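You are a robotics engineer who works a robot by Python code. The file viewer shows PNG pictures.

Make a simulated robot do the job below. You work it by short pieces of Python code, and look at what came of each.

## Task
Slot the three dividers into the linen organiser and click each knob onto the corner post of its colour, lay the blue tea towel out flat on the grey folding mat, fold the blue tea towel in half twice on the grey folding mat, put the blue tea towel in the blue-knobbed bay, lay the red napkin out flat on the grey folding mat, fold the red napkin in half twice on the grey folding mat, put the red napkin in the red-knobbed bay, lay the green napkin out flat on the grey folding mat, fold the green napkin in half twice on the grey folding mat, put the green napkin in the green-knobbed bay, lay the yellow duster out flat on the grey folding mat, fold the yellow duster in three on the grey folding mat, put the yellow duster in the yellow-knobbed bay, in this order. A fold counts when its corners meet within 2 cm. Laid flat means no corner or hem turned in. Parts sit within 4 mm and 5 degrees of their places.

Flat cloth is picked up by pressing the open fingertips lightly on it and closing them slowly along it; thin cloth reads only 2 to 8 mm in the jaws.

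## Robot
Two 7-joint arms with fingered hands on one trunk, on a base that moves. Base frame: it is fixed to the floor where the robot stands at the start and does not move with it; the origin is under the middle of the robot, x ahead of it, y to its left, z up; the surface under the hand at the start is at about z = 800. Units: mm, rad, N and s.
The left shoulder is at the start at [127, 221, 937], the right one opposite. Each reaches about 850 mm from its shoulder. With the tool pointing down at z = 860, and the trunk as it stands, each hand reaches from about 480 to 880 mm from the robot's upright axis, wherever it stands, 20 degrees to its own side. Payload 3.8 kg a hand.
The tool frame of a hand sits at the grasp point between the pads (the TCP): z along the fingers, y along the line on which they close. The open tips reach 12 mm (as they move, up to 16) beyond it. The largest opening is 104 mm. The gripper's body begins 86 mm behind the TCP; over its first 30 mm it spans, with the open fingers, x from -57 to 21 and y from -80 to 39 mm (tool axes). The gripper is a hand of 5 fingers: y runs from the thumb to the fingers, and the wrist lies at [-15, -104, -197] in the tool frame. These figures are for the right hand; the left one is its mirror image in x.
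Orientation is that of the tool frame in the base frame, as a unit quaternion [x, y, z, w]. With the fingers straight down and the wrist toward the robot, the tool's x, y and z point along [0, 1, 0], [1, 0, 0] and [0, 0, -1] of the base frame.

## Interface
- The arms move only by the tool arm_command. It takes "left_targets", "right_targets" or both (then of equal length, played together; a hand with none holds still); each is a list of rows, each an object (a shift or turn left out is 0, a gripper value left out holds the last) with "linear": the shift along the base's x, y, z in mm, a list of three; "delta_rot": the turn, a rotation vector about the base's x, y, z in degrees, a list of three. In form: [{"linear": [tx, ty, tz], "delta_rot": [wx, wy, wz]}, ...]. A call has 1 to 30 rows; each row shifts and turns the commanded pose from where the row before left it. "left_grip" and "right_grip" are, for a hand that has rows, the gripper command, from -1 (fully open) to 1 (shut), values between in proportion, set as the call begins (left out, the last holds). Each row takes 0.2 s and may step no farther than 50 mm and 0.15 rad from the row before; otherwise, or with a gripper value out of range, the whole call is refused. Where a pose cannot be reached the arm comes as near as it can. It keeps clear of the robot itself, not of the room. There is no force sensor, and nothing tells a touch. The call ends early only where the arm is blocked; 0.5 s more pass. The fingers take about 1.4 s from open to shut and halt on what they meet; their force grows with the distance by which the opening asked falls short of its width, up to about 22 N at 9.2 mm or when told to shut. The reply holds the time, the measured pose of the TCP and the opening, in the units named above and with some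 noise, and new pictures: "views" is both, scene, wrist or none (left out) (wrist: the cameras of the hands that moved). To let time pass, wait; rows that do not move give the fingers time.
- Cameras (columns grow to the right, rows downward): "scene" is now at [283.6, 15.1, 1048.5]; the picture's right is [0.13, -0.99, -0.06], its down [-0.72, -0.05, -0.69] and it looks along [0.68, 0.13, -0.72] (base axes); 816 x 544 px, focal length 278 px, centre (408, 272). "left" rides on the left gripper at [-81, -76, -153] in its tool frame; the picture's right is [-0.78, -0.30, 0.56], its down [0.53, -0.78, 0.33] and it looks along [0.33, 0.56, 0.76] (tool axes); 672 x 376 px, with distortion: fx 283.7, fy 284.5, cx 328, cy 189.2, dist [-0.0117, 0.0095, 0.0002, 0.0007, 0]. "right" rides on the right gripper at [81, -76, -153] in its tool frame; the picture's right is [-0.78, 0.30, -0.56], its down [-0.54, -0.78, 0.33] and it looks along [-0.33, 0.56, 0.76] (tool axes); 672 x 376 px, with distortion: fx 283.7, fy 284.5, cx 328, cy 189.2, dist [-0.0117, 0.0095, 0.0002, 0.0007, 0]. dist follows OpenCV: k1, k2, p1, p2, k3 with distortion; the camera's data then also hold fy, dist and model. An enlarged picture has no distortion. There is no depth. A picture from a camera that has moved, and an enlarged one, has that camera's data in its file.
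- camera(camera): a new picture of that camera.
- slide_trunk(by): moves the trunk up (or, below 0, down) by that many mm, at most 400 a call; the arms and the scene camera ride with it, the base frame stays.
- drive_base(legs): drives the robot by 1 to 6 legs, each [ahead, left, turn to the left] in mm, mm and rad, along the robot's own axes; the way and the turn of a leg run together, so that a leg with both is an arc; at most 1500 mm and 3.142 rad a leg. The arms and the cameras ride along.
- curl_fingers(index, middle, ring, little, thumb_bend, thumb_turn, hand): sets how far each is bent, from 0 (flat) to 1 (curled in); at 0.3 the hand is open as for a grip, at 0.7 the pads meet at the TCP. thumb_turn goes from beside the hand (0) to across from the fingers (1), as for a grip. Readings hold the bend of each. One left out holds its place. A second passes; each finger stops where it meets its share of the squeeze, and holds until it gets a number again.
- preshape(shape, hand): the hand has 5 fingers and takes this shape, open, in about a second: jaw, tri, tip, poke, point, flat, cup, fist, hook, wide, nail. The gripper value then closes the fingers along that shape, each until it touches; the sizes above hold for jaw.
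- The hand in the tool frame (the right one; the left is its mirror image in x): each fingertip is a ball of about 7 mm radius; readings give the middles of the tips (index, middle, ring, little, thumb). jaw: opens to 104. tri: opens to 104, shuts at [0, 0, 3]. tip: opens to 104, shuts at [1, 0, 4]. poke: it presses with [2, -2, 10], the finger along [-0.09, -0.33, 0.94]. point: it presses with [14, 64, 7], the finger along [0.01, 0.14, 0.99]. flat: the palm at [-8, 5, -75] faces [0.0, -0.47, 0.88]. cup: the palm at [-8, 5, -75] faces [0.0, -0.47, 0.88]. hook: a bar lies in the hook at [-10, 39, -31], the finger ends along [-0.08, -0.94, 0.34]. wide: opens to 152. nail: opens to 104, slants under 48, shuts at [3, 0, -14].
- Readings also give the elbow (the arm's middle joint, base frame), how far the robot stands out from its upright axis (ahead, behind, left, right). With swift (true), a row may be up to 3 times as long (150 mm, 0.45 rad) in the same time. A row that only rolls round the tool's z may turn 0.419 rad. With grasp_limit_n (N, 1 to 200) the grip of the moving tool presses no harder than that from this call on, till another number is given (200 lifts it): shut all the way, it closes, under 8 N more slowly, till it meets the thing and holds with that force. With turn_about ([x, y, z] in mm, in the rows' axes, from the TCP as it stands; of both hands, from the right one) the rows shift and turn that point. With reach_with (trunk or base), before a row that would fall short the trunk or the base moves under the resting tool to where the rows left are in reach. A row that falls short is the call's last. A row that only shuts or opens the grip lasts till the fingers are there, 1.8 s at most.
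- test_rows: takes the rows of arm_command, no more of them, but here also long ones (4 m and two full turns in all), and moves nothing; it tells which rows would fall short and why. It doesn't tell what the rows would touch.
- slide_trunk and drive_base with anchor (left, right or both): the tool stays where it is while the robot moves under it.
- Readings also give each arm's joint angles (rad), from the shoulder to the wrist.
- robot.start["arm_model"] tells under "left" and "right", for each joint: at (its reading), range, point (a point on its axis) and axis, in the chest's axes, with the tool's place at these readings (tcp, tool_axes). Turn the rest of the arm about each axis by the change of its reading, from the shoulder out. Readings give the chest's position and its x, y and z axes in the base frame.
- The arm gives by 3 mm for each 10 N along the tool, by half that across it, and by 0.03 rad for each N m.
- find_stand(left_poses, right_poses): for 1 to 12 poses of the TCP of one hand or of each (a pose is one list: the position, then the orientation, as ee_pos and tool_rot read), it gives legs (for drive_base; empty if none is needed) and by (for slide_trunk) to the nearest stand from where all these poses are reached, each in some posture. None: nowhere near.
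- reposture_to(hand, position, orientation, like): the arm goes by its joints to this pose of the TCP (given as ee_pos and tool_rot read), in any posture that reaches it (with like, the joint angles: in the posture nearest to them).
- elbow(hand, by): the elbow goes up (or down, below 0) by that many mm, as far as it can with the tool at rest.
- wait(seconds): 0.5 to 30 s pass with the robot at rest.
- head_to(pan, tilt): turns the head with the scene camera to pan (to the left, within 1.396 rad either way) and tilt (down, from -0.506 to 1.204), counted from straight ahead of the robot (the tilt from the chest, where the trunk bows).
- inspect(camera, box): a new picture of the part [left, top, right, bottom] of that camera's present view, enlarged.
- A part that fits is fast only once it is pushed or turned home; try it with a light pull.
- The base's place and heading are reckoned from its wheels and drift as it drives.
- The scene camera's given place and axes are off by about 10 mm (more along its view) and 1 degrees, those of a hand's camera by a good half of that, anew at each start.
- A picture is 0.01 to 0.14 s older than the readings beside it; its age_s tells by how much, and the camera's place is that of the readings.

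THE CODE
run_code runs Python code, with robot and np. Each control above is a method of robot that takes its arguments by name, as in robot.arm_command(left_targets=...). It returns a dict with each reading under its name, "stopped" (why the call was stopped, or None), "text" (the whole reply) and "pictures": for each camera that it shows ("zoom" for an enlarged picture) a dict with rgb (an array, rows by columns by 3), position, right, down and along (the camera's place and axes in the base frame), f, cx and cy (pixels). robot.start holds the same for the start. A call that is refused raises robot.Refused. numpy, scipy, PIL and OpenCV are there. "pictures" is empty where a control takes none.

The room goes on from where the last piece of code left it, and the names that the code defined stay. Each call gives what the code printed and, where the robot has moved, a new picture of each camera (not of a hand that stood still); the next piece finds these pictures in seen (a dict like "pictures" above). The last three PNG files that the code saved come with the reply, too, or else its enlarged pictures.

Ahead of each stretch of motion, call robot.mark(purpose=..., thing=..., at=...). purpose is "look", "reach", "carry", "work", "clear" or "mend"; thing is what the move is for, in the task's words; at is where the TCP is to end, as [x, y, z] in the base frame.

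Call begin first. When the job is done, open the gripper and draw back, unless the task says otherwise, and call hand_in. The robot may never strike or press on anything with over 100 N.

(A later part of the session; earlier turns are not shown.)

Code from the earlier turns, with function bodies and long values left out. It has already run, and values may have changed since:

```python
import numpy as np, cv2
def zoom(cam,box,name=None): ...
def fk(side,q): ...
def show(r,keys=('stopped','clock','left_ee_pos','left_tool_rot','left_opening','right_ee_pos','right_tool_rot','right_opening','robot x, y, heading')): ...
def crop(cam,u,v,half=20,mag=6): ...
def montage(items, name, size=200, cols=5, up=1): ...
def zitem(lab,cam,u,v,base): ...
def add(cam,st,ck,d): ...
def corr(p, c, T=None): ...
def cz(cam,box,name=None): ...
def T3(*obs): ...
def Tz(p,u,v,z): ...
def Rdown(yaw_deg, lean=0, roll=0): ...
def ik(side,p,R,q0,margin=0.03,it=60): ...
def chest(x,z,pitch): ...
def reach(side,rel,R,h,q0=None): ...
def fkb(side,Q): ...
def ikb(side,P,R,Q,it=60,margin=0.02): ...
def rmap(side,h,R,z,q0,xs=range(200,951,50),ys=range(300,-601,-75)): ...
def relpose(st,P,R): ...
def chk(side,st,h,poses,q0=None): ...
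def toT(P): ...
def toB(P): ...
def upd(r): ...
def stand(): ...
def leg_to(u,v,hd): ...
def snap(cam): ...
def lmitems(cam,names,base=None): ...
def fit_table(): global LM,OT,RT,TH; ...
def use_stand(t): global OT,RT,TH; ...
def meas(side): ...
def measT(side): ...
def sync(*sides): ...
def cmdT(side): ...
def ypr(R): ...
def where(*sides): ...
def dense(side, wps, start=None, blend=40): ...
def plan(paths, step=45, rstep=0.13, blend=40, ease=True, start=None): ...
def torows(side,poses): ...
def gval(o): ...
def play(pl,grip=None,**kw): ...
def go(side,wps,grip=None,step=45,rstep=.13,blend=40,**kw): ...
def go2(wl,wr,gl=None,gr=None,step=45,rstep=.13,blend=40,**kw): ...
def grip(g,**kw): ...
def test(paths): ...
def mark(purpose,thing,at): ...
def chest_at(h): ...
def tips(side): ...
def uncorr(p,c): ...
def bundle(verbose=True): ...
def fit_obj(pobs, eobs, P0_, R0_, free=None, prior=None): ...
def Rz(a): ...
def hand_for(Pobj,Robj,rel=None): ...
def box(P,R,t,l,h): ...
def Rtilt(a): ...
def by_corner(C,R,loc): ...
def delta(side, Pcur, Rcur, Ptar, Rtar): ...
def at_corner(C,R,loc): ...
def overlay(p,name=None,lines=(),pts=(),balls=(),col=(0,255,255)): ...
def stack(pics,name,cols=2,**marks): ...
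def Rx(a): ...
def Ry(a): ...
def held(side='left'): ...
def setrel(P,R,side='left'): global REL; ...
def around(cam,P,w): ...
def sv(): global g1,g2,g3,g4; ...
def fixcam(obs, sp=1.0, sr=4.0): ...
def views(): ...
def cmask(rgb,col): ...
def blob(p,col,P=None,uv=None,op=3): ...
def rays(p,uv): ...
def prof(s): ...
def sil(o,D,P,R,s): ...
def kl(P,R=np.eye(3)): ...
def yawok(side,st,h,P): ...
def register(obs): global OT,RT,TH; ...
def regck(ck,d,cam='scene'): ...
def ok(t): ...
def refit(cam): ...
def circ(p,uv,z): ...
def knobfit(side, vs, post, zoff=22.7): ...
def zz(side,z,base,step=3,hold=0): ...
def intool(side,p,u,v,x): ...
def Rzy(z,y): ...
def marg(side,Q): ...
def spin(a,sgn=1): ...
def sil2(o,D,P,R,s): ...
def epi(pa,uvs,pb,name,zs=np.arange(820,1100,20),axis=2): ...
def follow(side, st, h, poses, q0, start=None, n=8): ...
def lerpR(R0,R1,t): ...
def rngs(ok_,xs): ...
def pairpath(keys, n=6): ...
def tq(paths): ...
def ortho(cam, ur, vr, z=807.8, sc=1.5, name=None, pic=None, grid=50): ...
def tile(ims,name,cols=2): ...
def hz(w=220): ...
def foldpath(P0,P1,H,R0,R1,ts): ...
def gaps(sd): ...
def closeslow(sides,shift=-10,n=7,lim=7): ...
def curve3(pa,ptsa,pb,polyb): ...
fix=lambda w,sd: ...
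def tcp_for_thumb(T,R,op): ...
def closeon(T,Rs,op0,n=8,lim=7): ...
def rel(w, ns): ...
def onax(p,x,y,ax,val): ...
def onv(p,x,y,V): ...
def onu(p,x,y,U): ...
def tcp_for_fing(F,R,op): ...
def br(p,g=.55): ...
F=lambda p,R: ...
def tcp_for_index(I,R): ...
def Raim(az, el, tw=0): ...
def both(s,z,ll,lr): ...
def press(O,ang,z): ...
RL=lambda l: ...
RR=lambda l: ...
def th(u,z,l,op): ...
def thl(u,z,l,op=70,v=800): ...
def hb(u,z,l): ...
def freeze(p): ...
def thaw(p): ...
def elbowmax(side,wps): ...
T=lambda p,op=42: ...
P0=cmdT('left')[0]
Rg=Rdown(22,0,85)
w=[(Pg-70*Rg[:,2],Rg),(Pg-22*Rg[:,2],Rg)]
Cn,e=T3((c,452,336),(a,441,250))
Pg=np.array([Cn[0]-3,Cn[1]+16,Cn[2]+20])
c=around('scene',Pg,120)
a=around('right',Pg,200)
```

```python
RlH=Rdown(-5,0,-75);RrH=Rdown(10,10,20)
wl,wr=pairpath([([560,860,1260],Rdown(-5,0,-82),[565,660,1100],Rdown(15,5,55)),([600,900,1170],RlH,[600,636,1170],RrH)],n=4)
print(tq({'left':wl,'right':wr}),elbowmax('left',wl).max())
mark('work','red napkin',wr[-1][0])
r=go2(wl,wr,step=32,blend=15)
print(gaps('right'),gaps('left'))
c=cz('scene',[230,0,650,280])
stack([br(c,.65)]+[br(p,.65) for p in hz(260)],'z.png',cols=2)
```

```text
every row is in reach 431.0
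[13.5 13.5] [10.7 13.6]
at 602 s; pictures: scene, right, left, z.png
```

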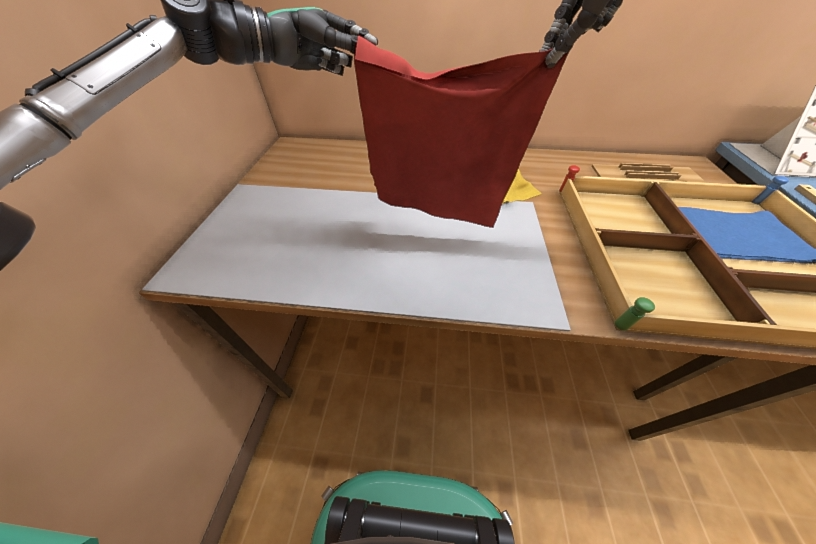

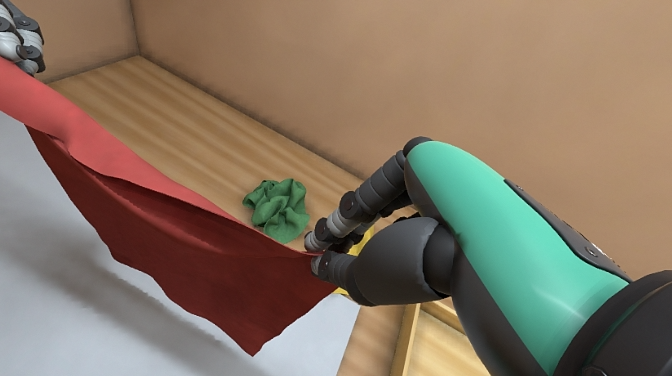

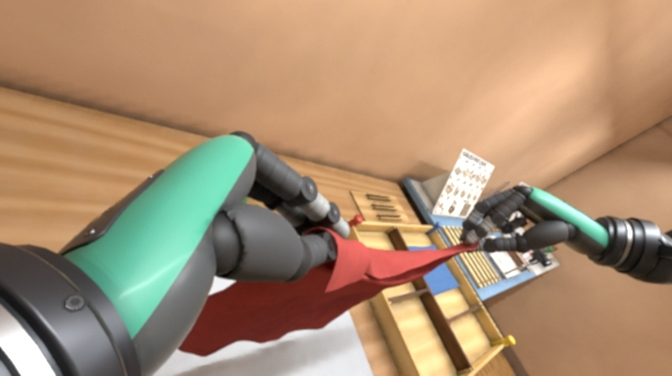

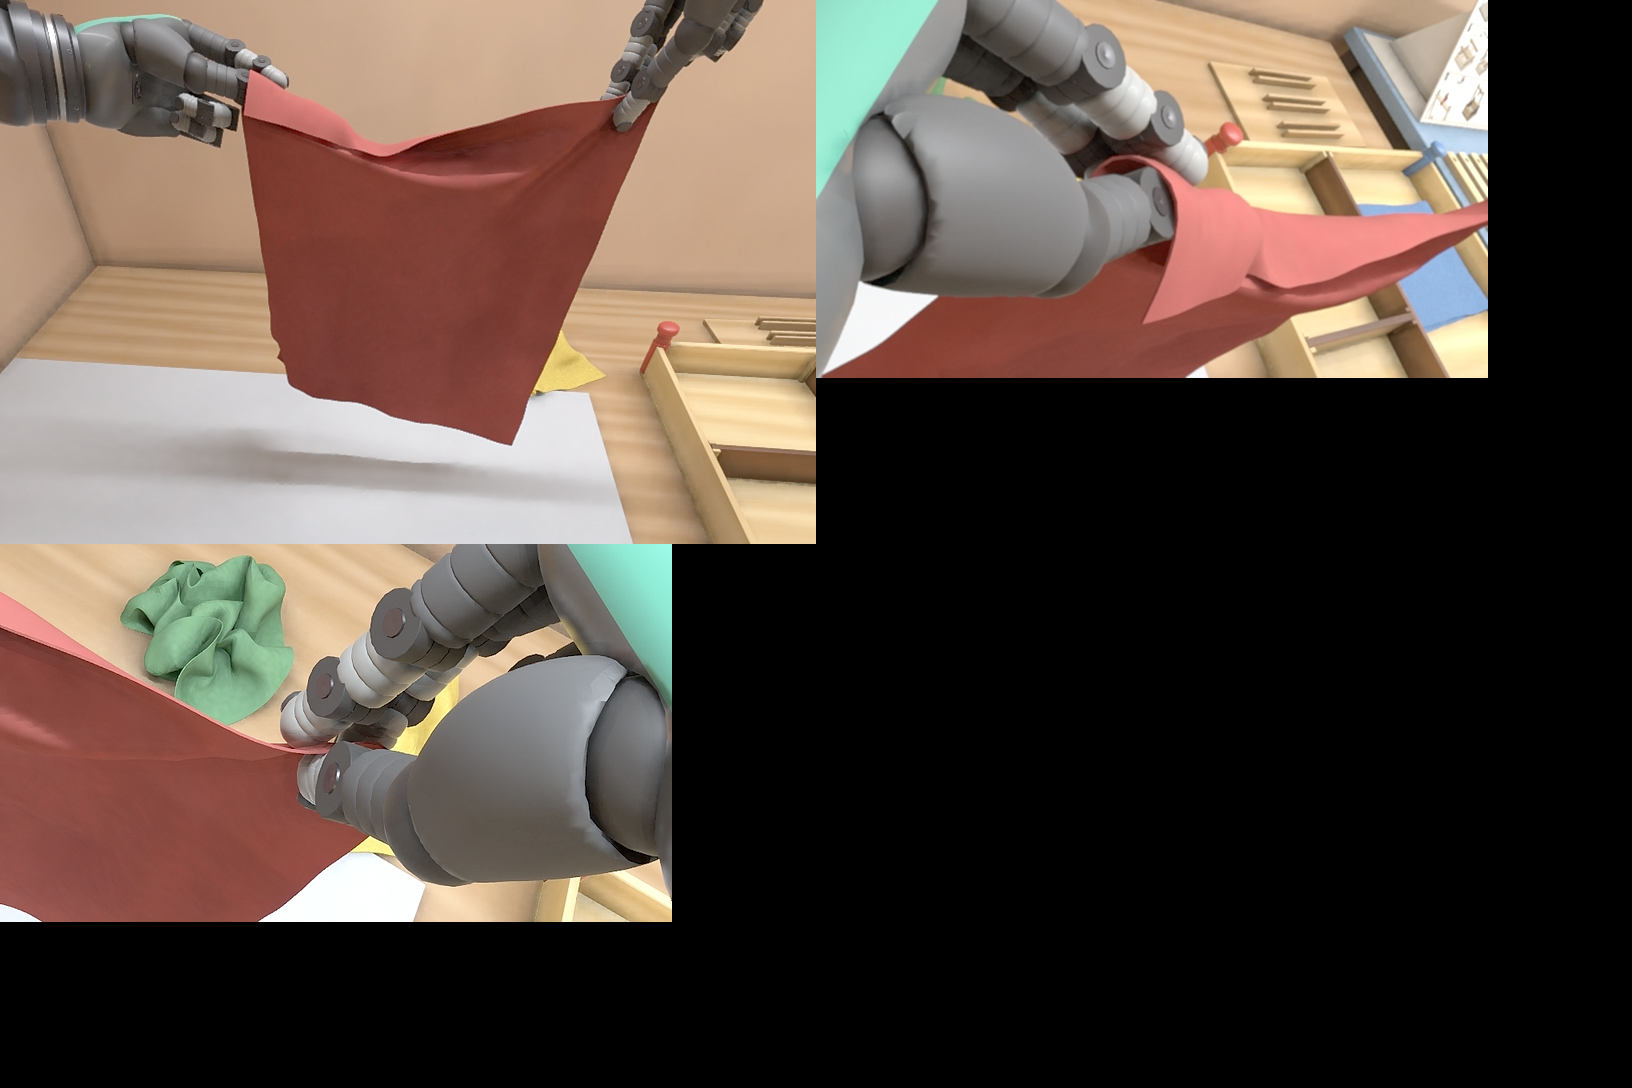

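```python
RlE=Rdown(-88,45);RrE=Rdown(15,27,0)
vl,vr=905,631
K=[(742,1128,0.,30),(640,1035,.15,25),(500,912,.55,25),(430,858,.9,27),(397,836,1,27)]
wl=[];wr=[]
for u,z,t,l in K:
    wl.append((np.array([u+23*t,vl,z-23*(1-t)+12*t]),lerpR(RlH,RlE,t)));wr.append((np.array([u,vr,z],float),Rdown(12,l,20*(1-t))))
print(tq({'left':wl,'right':wr}),elbowmax('left',wl))
```

```text
left hand would fall short: row 1, 2 (row 1: the arm is stretched; short by 71.0 mm and 0.0 rad; another posture of the arm reaches the last pose; with reach_with the rob [389. 335. 293. 289. 293. 289. 264. 267. 269. 271. 272. 272. 272. 272. 271. 271. 270. 270.]
at 603 s; pictures: scene
```

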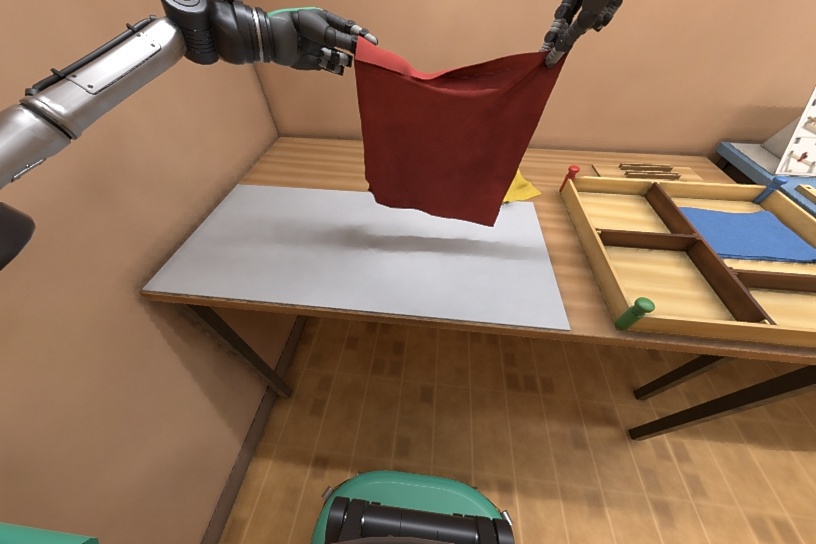

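```python
for y0,u0 in [(25,742),(35,742),(35,730),(45,735)]:
    Ra=Rdown(y0,0,-72)
    K=[(u0,1128,0.,30),(630,1030,.25,25),(500,912,.65,25),(430,858,.92,27),(397,836,1,27)]
    wl=[];wr=[]
    for u,z,t,l in K:
        wl.append((np.array([u+23*t,vl,z-23*(1-t)+12*t]),lerpR(Ra,RlE,t)));wr.append((np.array([u,vr,z],float),Rdown(12,l,20*(1-t))))
    print(y0,u0,tq({'left':wl,'right':wr}),elbowmax('left',wl).max())
```

```text
25 742 every row is in reach 405.0
35 742 every row is in reach 421.0
35 730 every row is in reach 426.0
45 735 every row is in reach 414.0
at 603 s; pictures: scene
```

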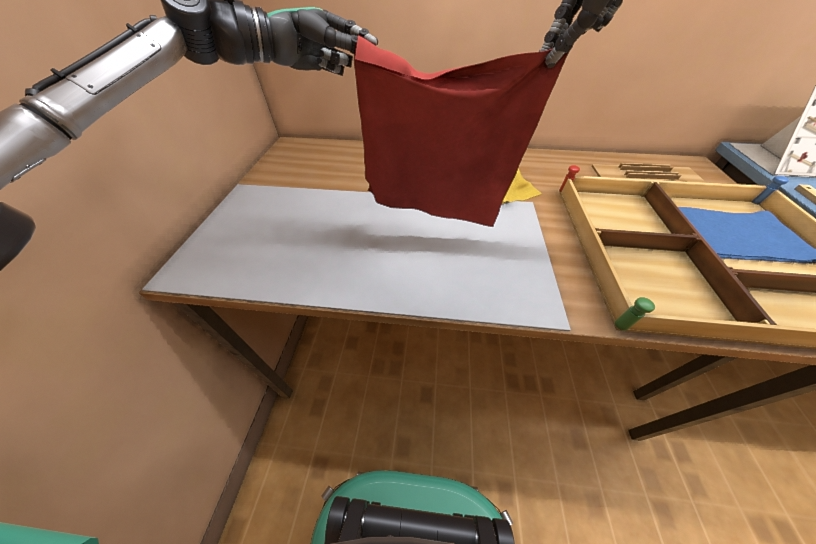

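```python
vl,vr=935,661;Ra=Rdown(25,0,-72)
K=[(735,1132,0.,30),(630,1030,.25,25),(500,912,.65,25),(430,858,.92,27),(397,836,1,27)]
wl=[];wr=[]
for u,z,t,l in K:
    wl.append((np.array([u+23*t,vl,z-23*(1-t)+12*t]),lerpR(Ra,RlE,t)));wr.append((np.array([u,vr,z],float),Rdown(12,l,20*(1-t))))
print(tq({'left':wl,'right':wr}),elbowmax('left',wl).max())
mark('carry','red napkin',wr[-1][0])
r=go2(wl[:1],wr[:1],step=25)
c0=cz('scene',[230,30,650,310])
r=go2(wl[1:4],wr[1:4],step=28,blend=30)
print(gaps('right'),gaps('left'))
stack([br(c0,.65)]+[br(p,.65) for p in hz(300)],'z.png',cols=2)
im,raw,f=ortho('scene',(350,790),(580,1020),sc=2,name='o1.png')
```

```text
every row is in reach 413.0
[13.5 13.5] [12.  11.8]
at 609 s; pictures: scene, right, left, z.png, o1.png
```

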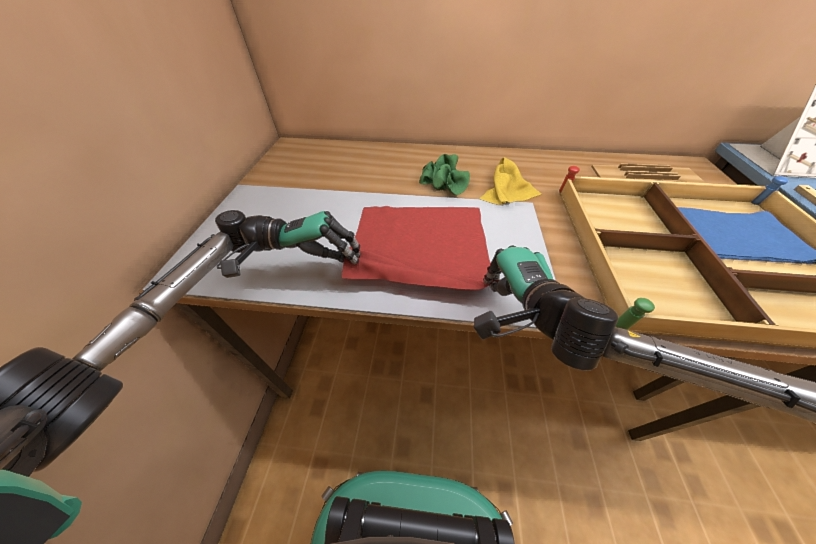

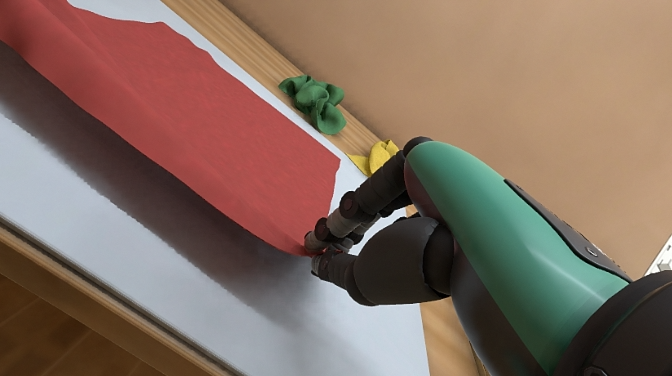

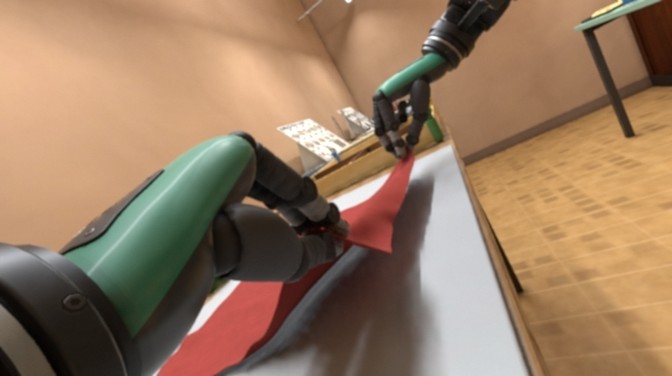

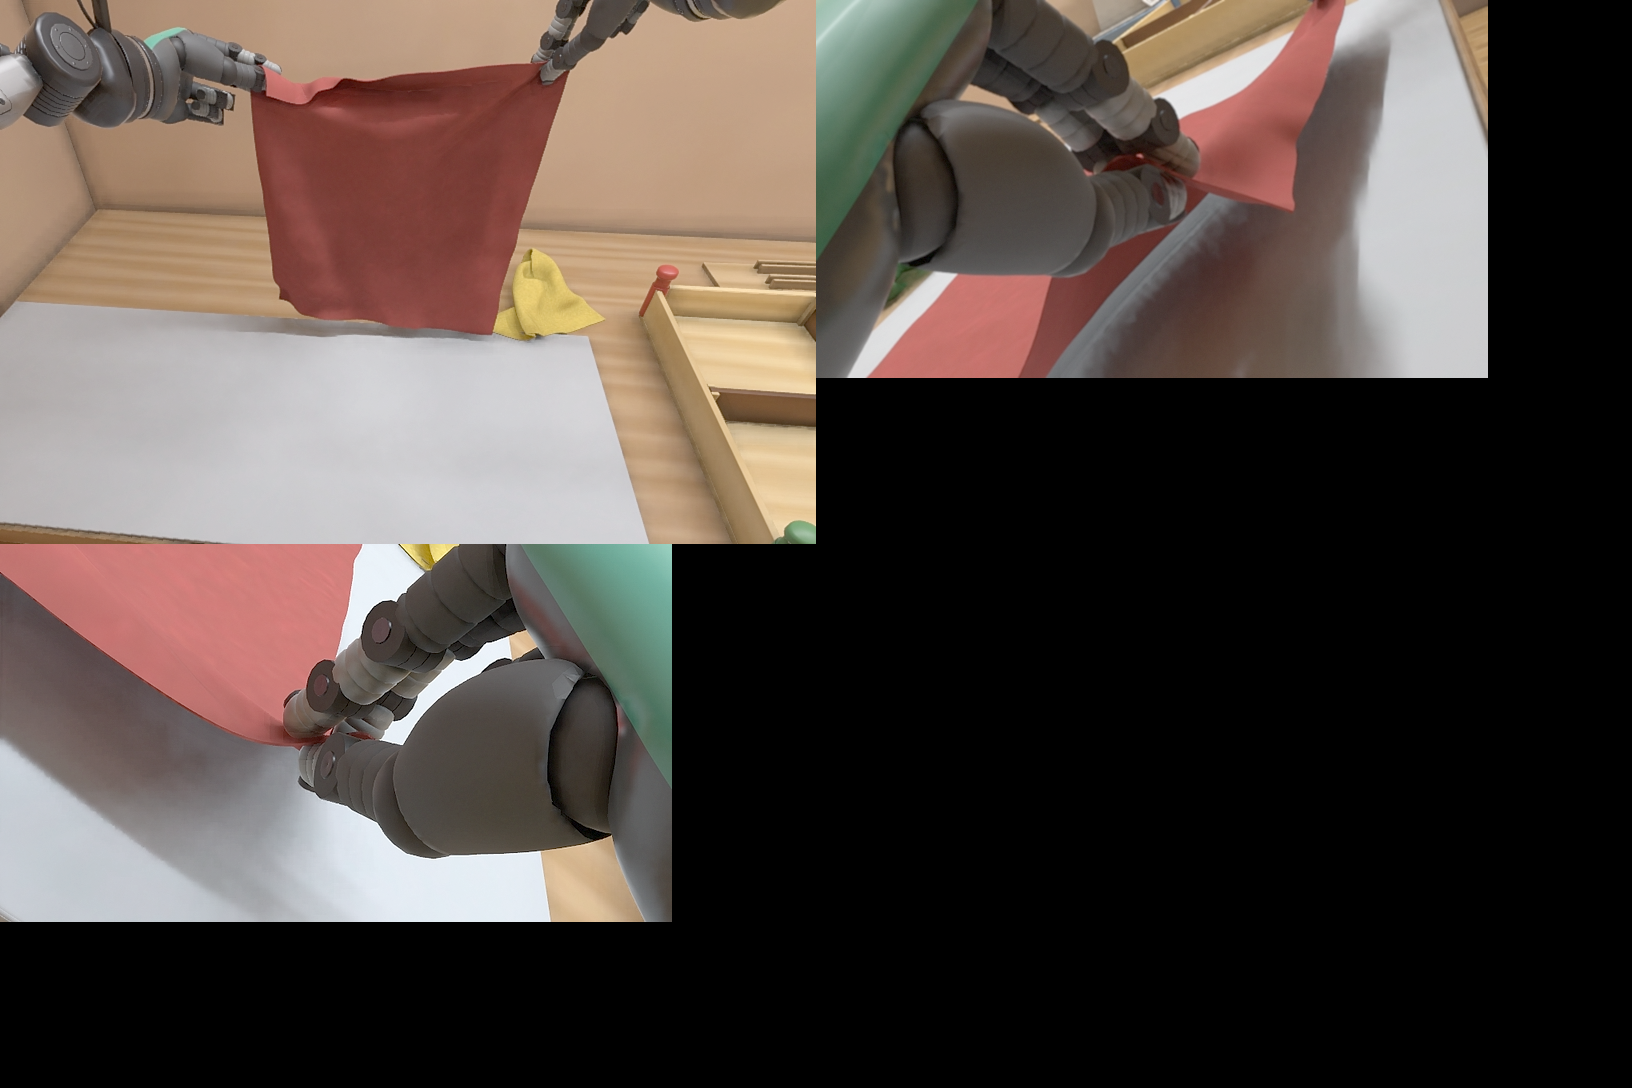

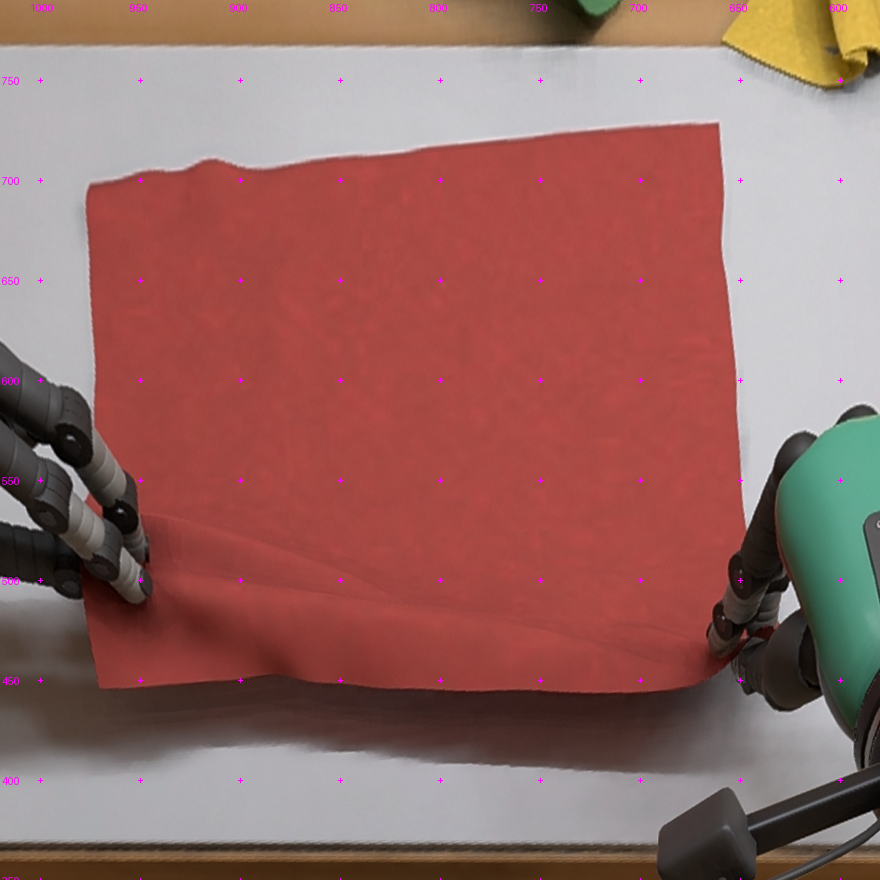

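```python
Pq=np.array([695,940,808.])
c=around('scene',Pq,70);a=around('right',Pq,110);b=cz('left',[130,270,320,376])
stack([br(c,.7),br(a,.7),br(b,.7)],'z.png',cols=2)
```

```text
at 609 s; pictures: z.png
```

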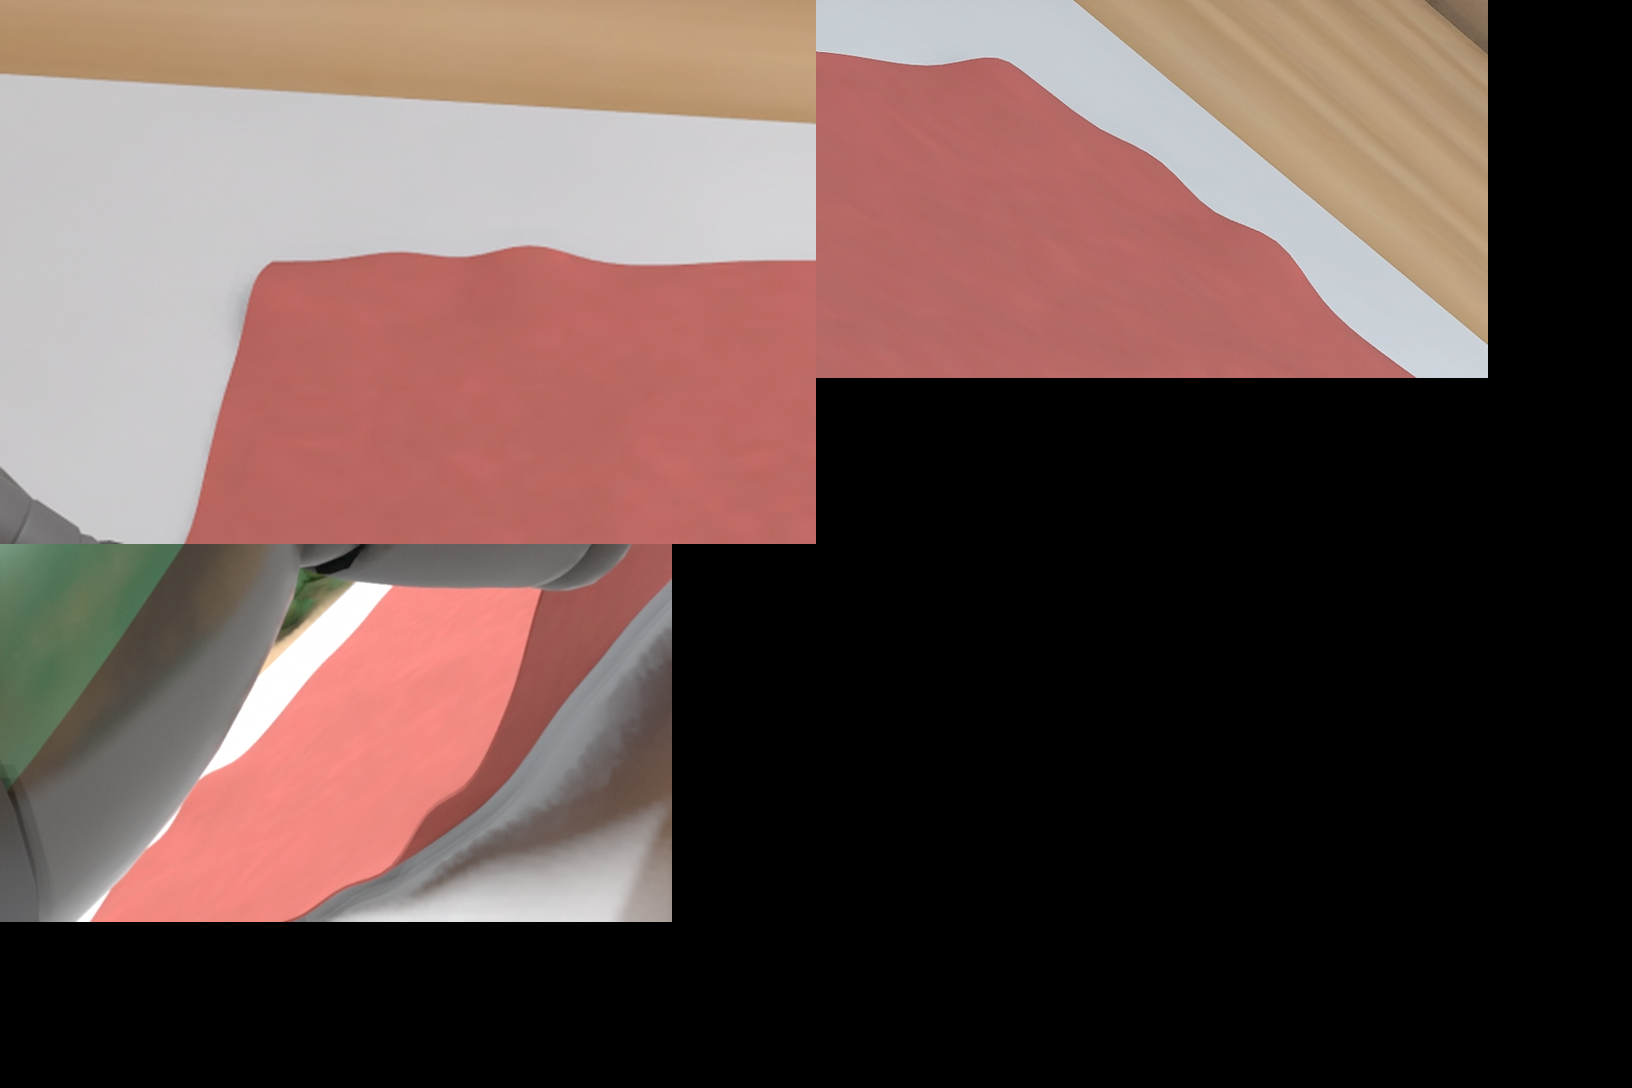

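```python
wl2=[(np.array([423,936,843.]),RlE)];wr2=[(np.array([399,660,833.]),Rdown(12,27,0))]
r=go2(wl2,wr2,step=14)
print(gaps('right'),gaps('left'))
Pq=np.array([695,940,808.])
c=around('scene',Pq,50);a=around('right',Pq,90)
stack([br(c,.7),br(a,.7)]+[br(p,.65) for p in hz(300)],'z.png',cols=2)
im,raw,f=ortho('scene',(350,790),(580,1020),sc=2,name='o1.png')
```

```text
[13.5 13.5] [12.  11.8]
at 611 s; pictures: scene, right, left, z.png, o1.png
```

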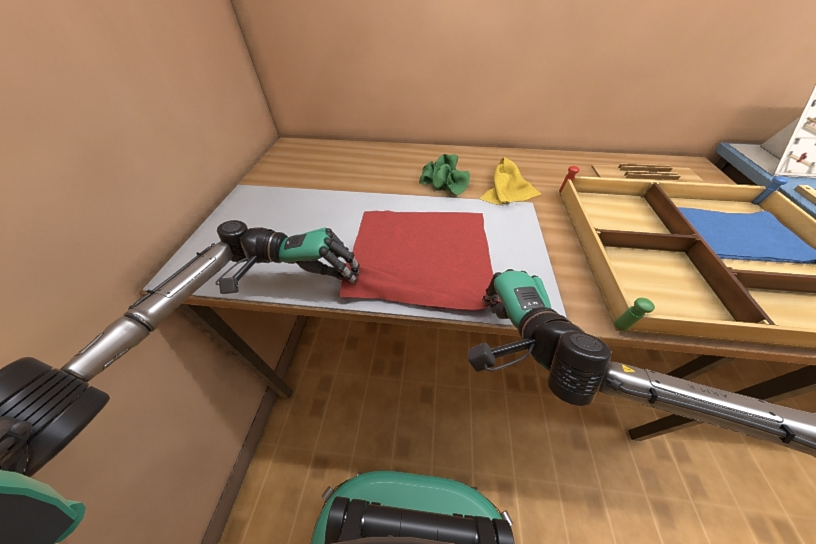

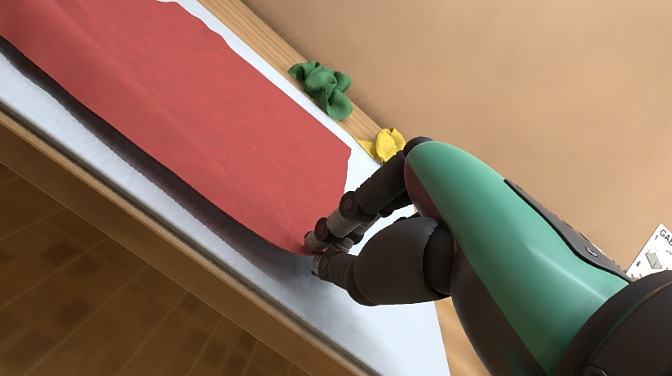

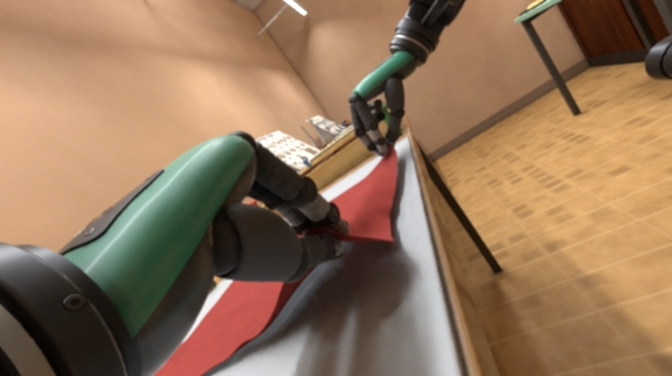

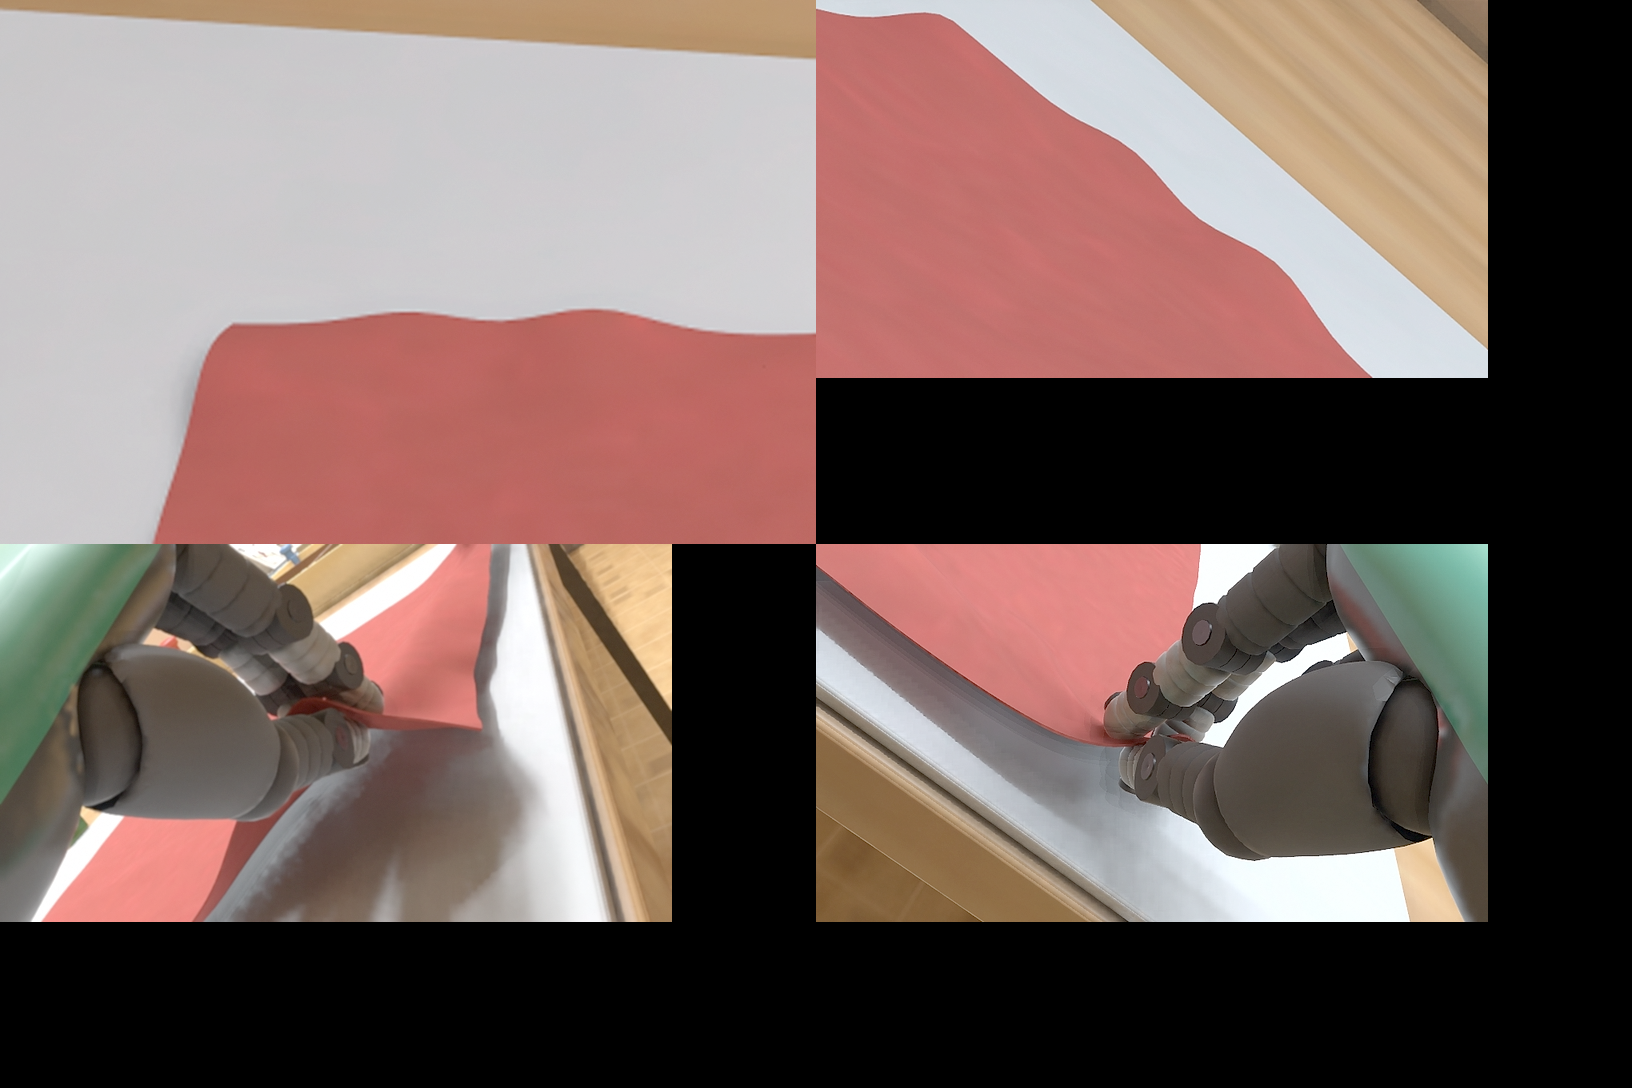

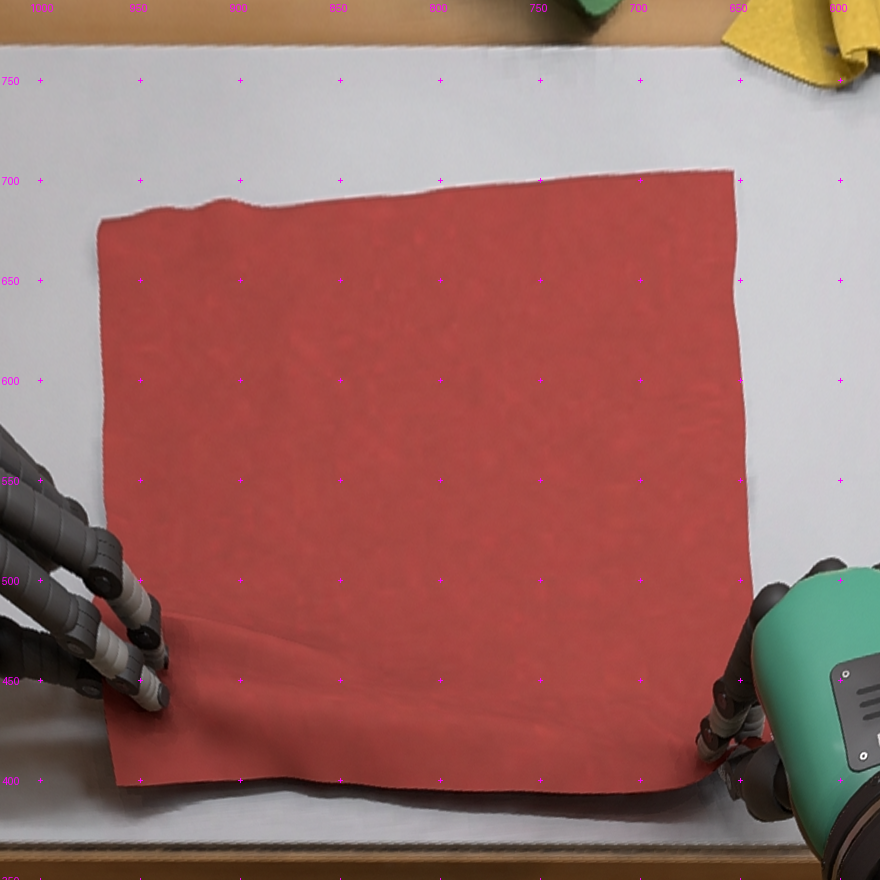

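```python
r=go2([(np.array([434,964,838.]),RlE)],[(np.array([398,688,831.]),Rdown(12,27,0))],step=12)
im,raw,f=ortho('scene',(350,790),(600,1040),sc=2,name='o1.png')
```

```text
at 612 s; pictures: scene, right, left, o1.png
```

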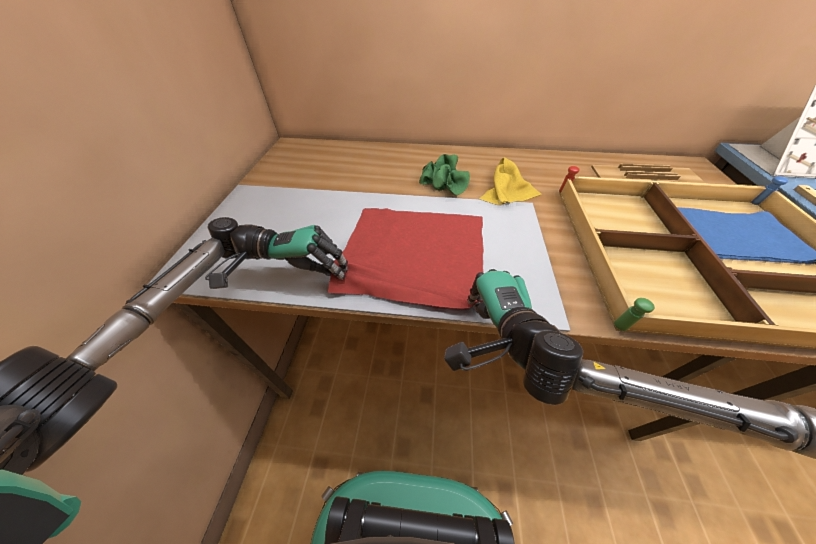

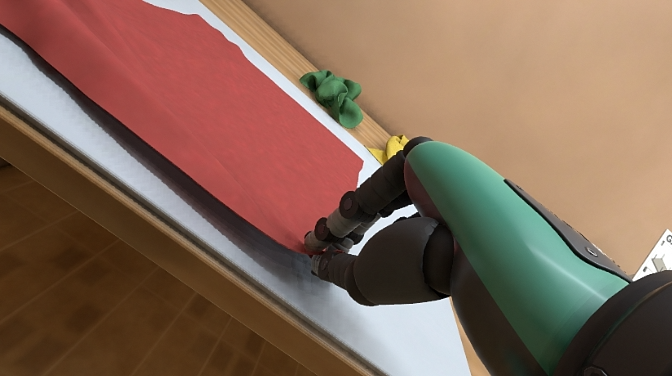

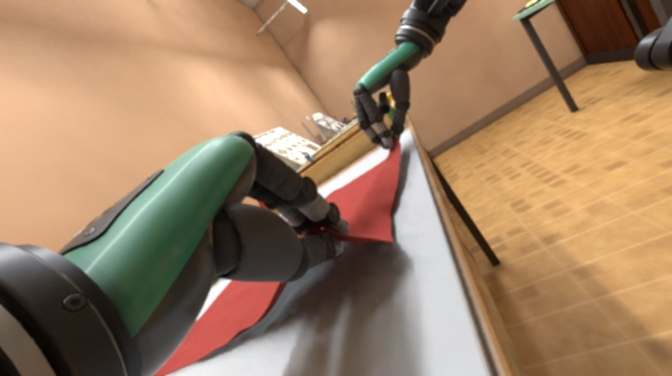

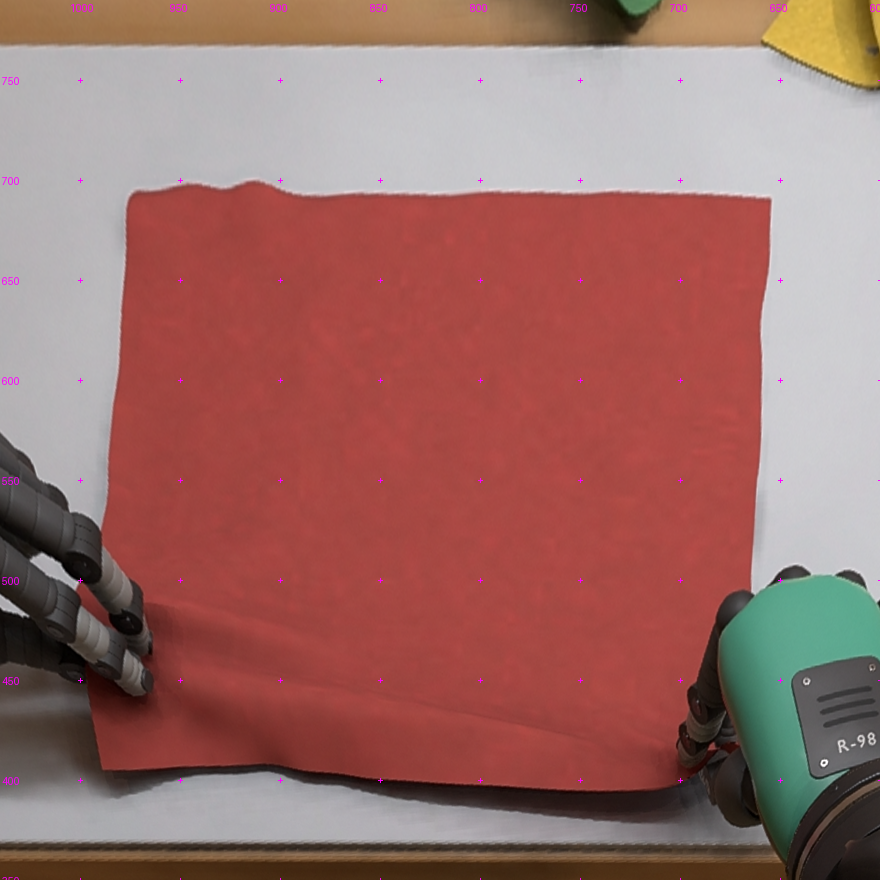

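```python
(Pl,Rl),(Pr,Rr)=cmdT('left'),cmdT('right')
mark('clear','red napkin',Pr+[-25,-5,60])
S=[(1,2),(3,5),(6,8),(11,10),(19,14),(26,30),(28,55)]
pl={'left':[(Pl+[0,a*1.1,h],Rl) for a,h in S],'right':[(Pr+[-a,-a*.3,h],Rr) for a,h in S]}
r=play(pl,{'left':42,'right':42},grasp_limit_n=200)
im,raw,f=ortho('scene',(350,790),(600,1040),sc=2,name='o1.png')
stack([br(snap(s),.7) for s in ('left','right')],'z.png',cols=2)
```

```text
at 614 s; pictures: scene, right, left, o1.png, z.png
```

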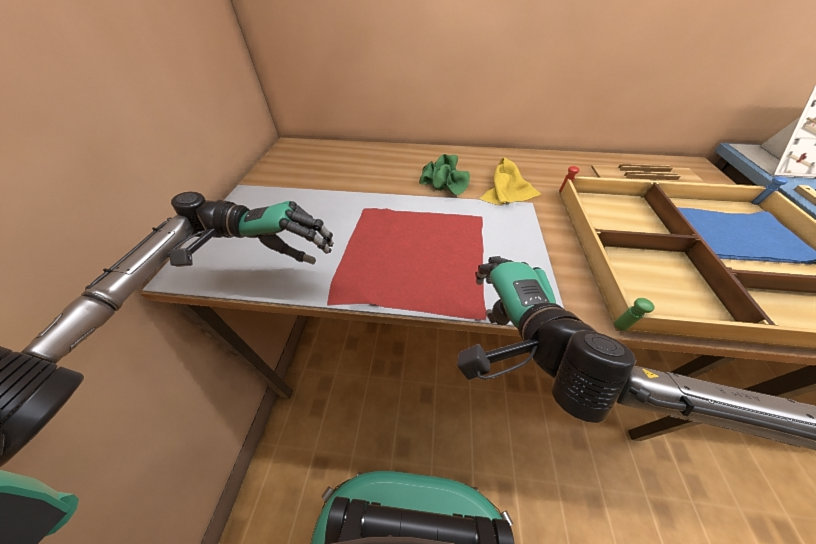

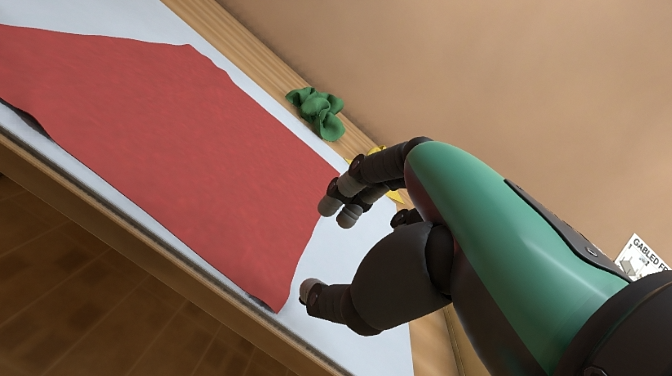

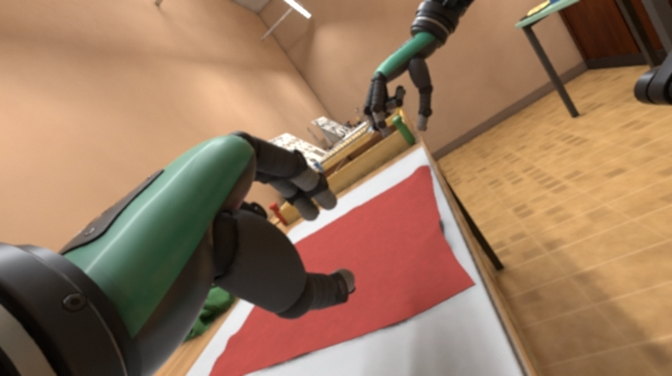

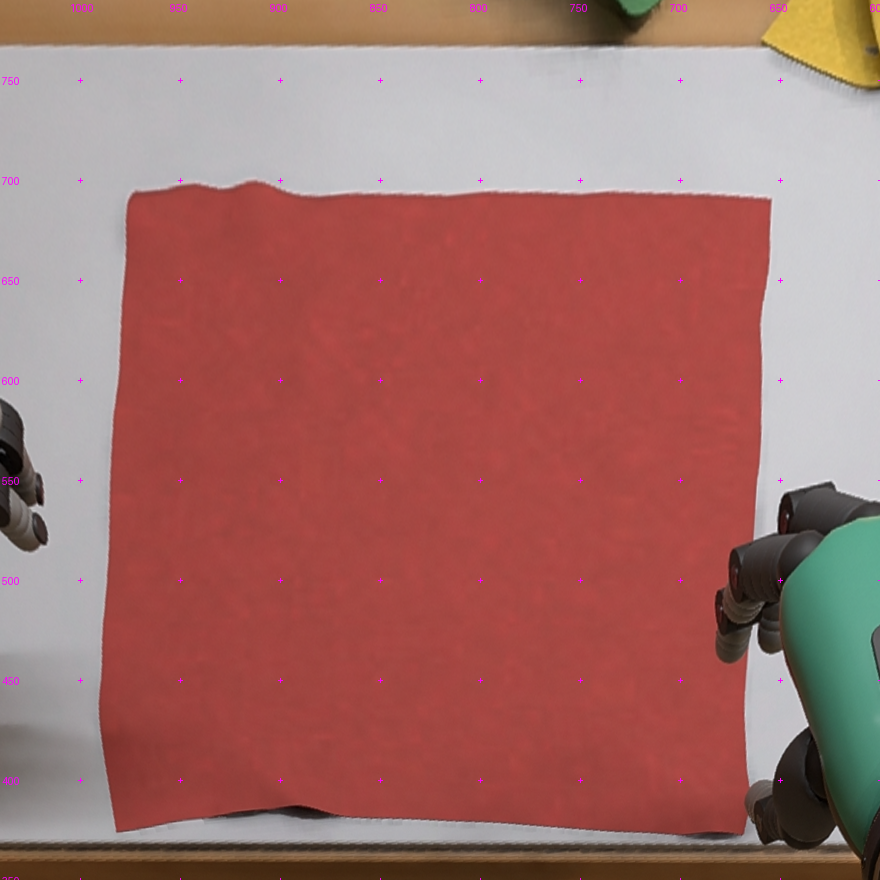

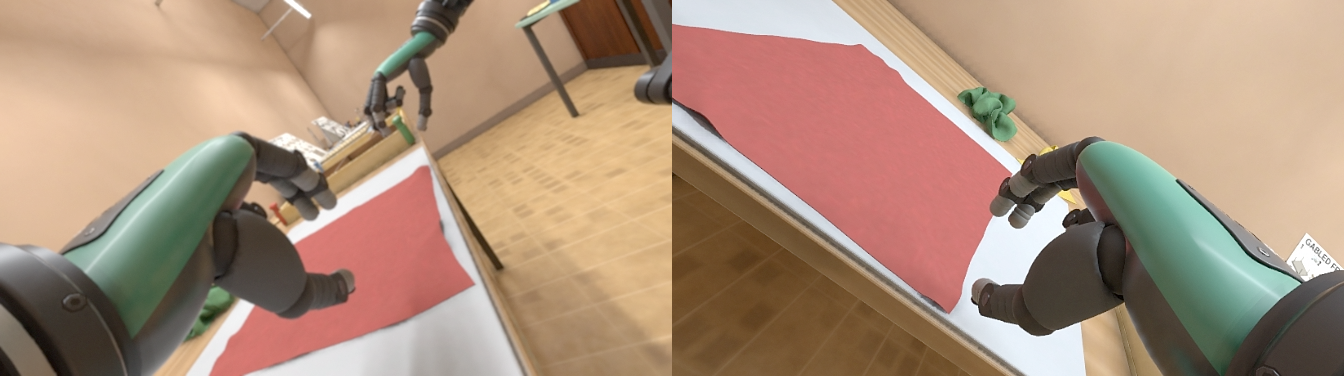

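```python
b=cz('left',[190,320,290,376]);stack([br(b,.7)],'z.png',cols=1)
print(stand())
for st in [(-72,769),(-72,825),(-30,825),(20,825)]:
  for l in (-10,-20,-28):
    print(st,l,tq({'left':rel([(np.array([500,960,950.]),Rdown(-10,10)),(np.array([650,955,828.]),Rdown(-10,l))],st),'right':rel([(np.array([500,690,950.]),Rdown(10,10)),(np.array([650,677,828.]),Rdown(10,l))],st)})[:150])
for st in [(-72,769),(-30,825),(-10,825)]:
    print('scoop',st,tq({'left':rel([(np.array([440,960,900.]),Rdown(-10,10)),(tcp_for_thumb([335,960,788],Rdown(-10,30),50),Rdown(-10,30))],st),'right':rel([(np.array([440,690,900.]),Rdown(10,10)),(tcp_for_thumb([335,690,788],Rdown(10,30),50),Rdown(10,30))],st)})[:150])
```

```text
[-72.12 769.21   0.22]
(-72, 769) -10 every row is in reach
(-72, 769) -20 left hand would fall short: row 2 (row 2: the arm is stretched; short by 20.0 mm and 0.052 rad; the last pose is in reach with the trunk moved by -200
(-72, 769) -28 left hand would fall short: row 2 (row 2: the arm is stretched; short by 36.0 mm and 0.122 rad; the last pose is in reach with the trunk moved by -150
(-72, 825) -10 every row is in reach
(-72, 825) -20 left hand would fall short: row 2 (row 2: the arm is stretched; short by 22.0 mm and 0.052 rad; the last pose is in reach with the trunk moved by -200
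(-72, 825) -28 left hand would fall short: row 2 (row 2: the arm is stretched; short by 38.0 mm and 0.14 rad; the last pose is in reach with the trunk moved by -150.
(-30, 825) -10 every row is in reach
(-30, 825) -20 every row is in reach
(-30, 825) -28 left hand would fall short: row 2 (row 2: the arm is stretched; short by 13.0 mm and 0.052 rad; the last pose is in reach with the trunk moved by -150
(20, 825) -10 every row is in reach
(20, 825) -20 every row is in reach
(20, 825) -28 every row is in reach
scoop (-72, 769) every row is in reach
scoop (-30, 825) every row is in reach
scoop (-10, 825) left hand would fall short: row 2 (row 2: joint 4 at its end (1 is at the shoulder); short by 68.0 mm and 0.192 rad; another posture of the arm reache
at 614 s; pictures: scene, z.png
```

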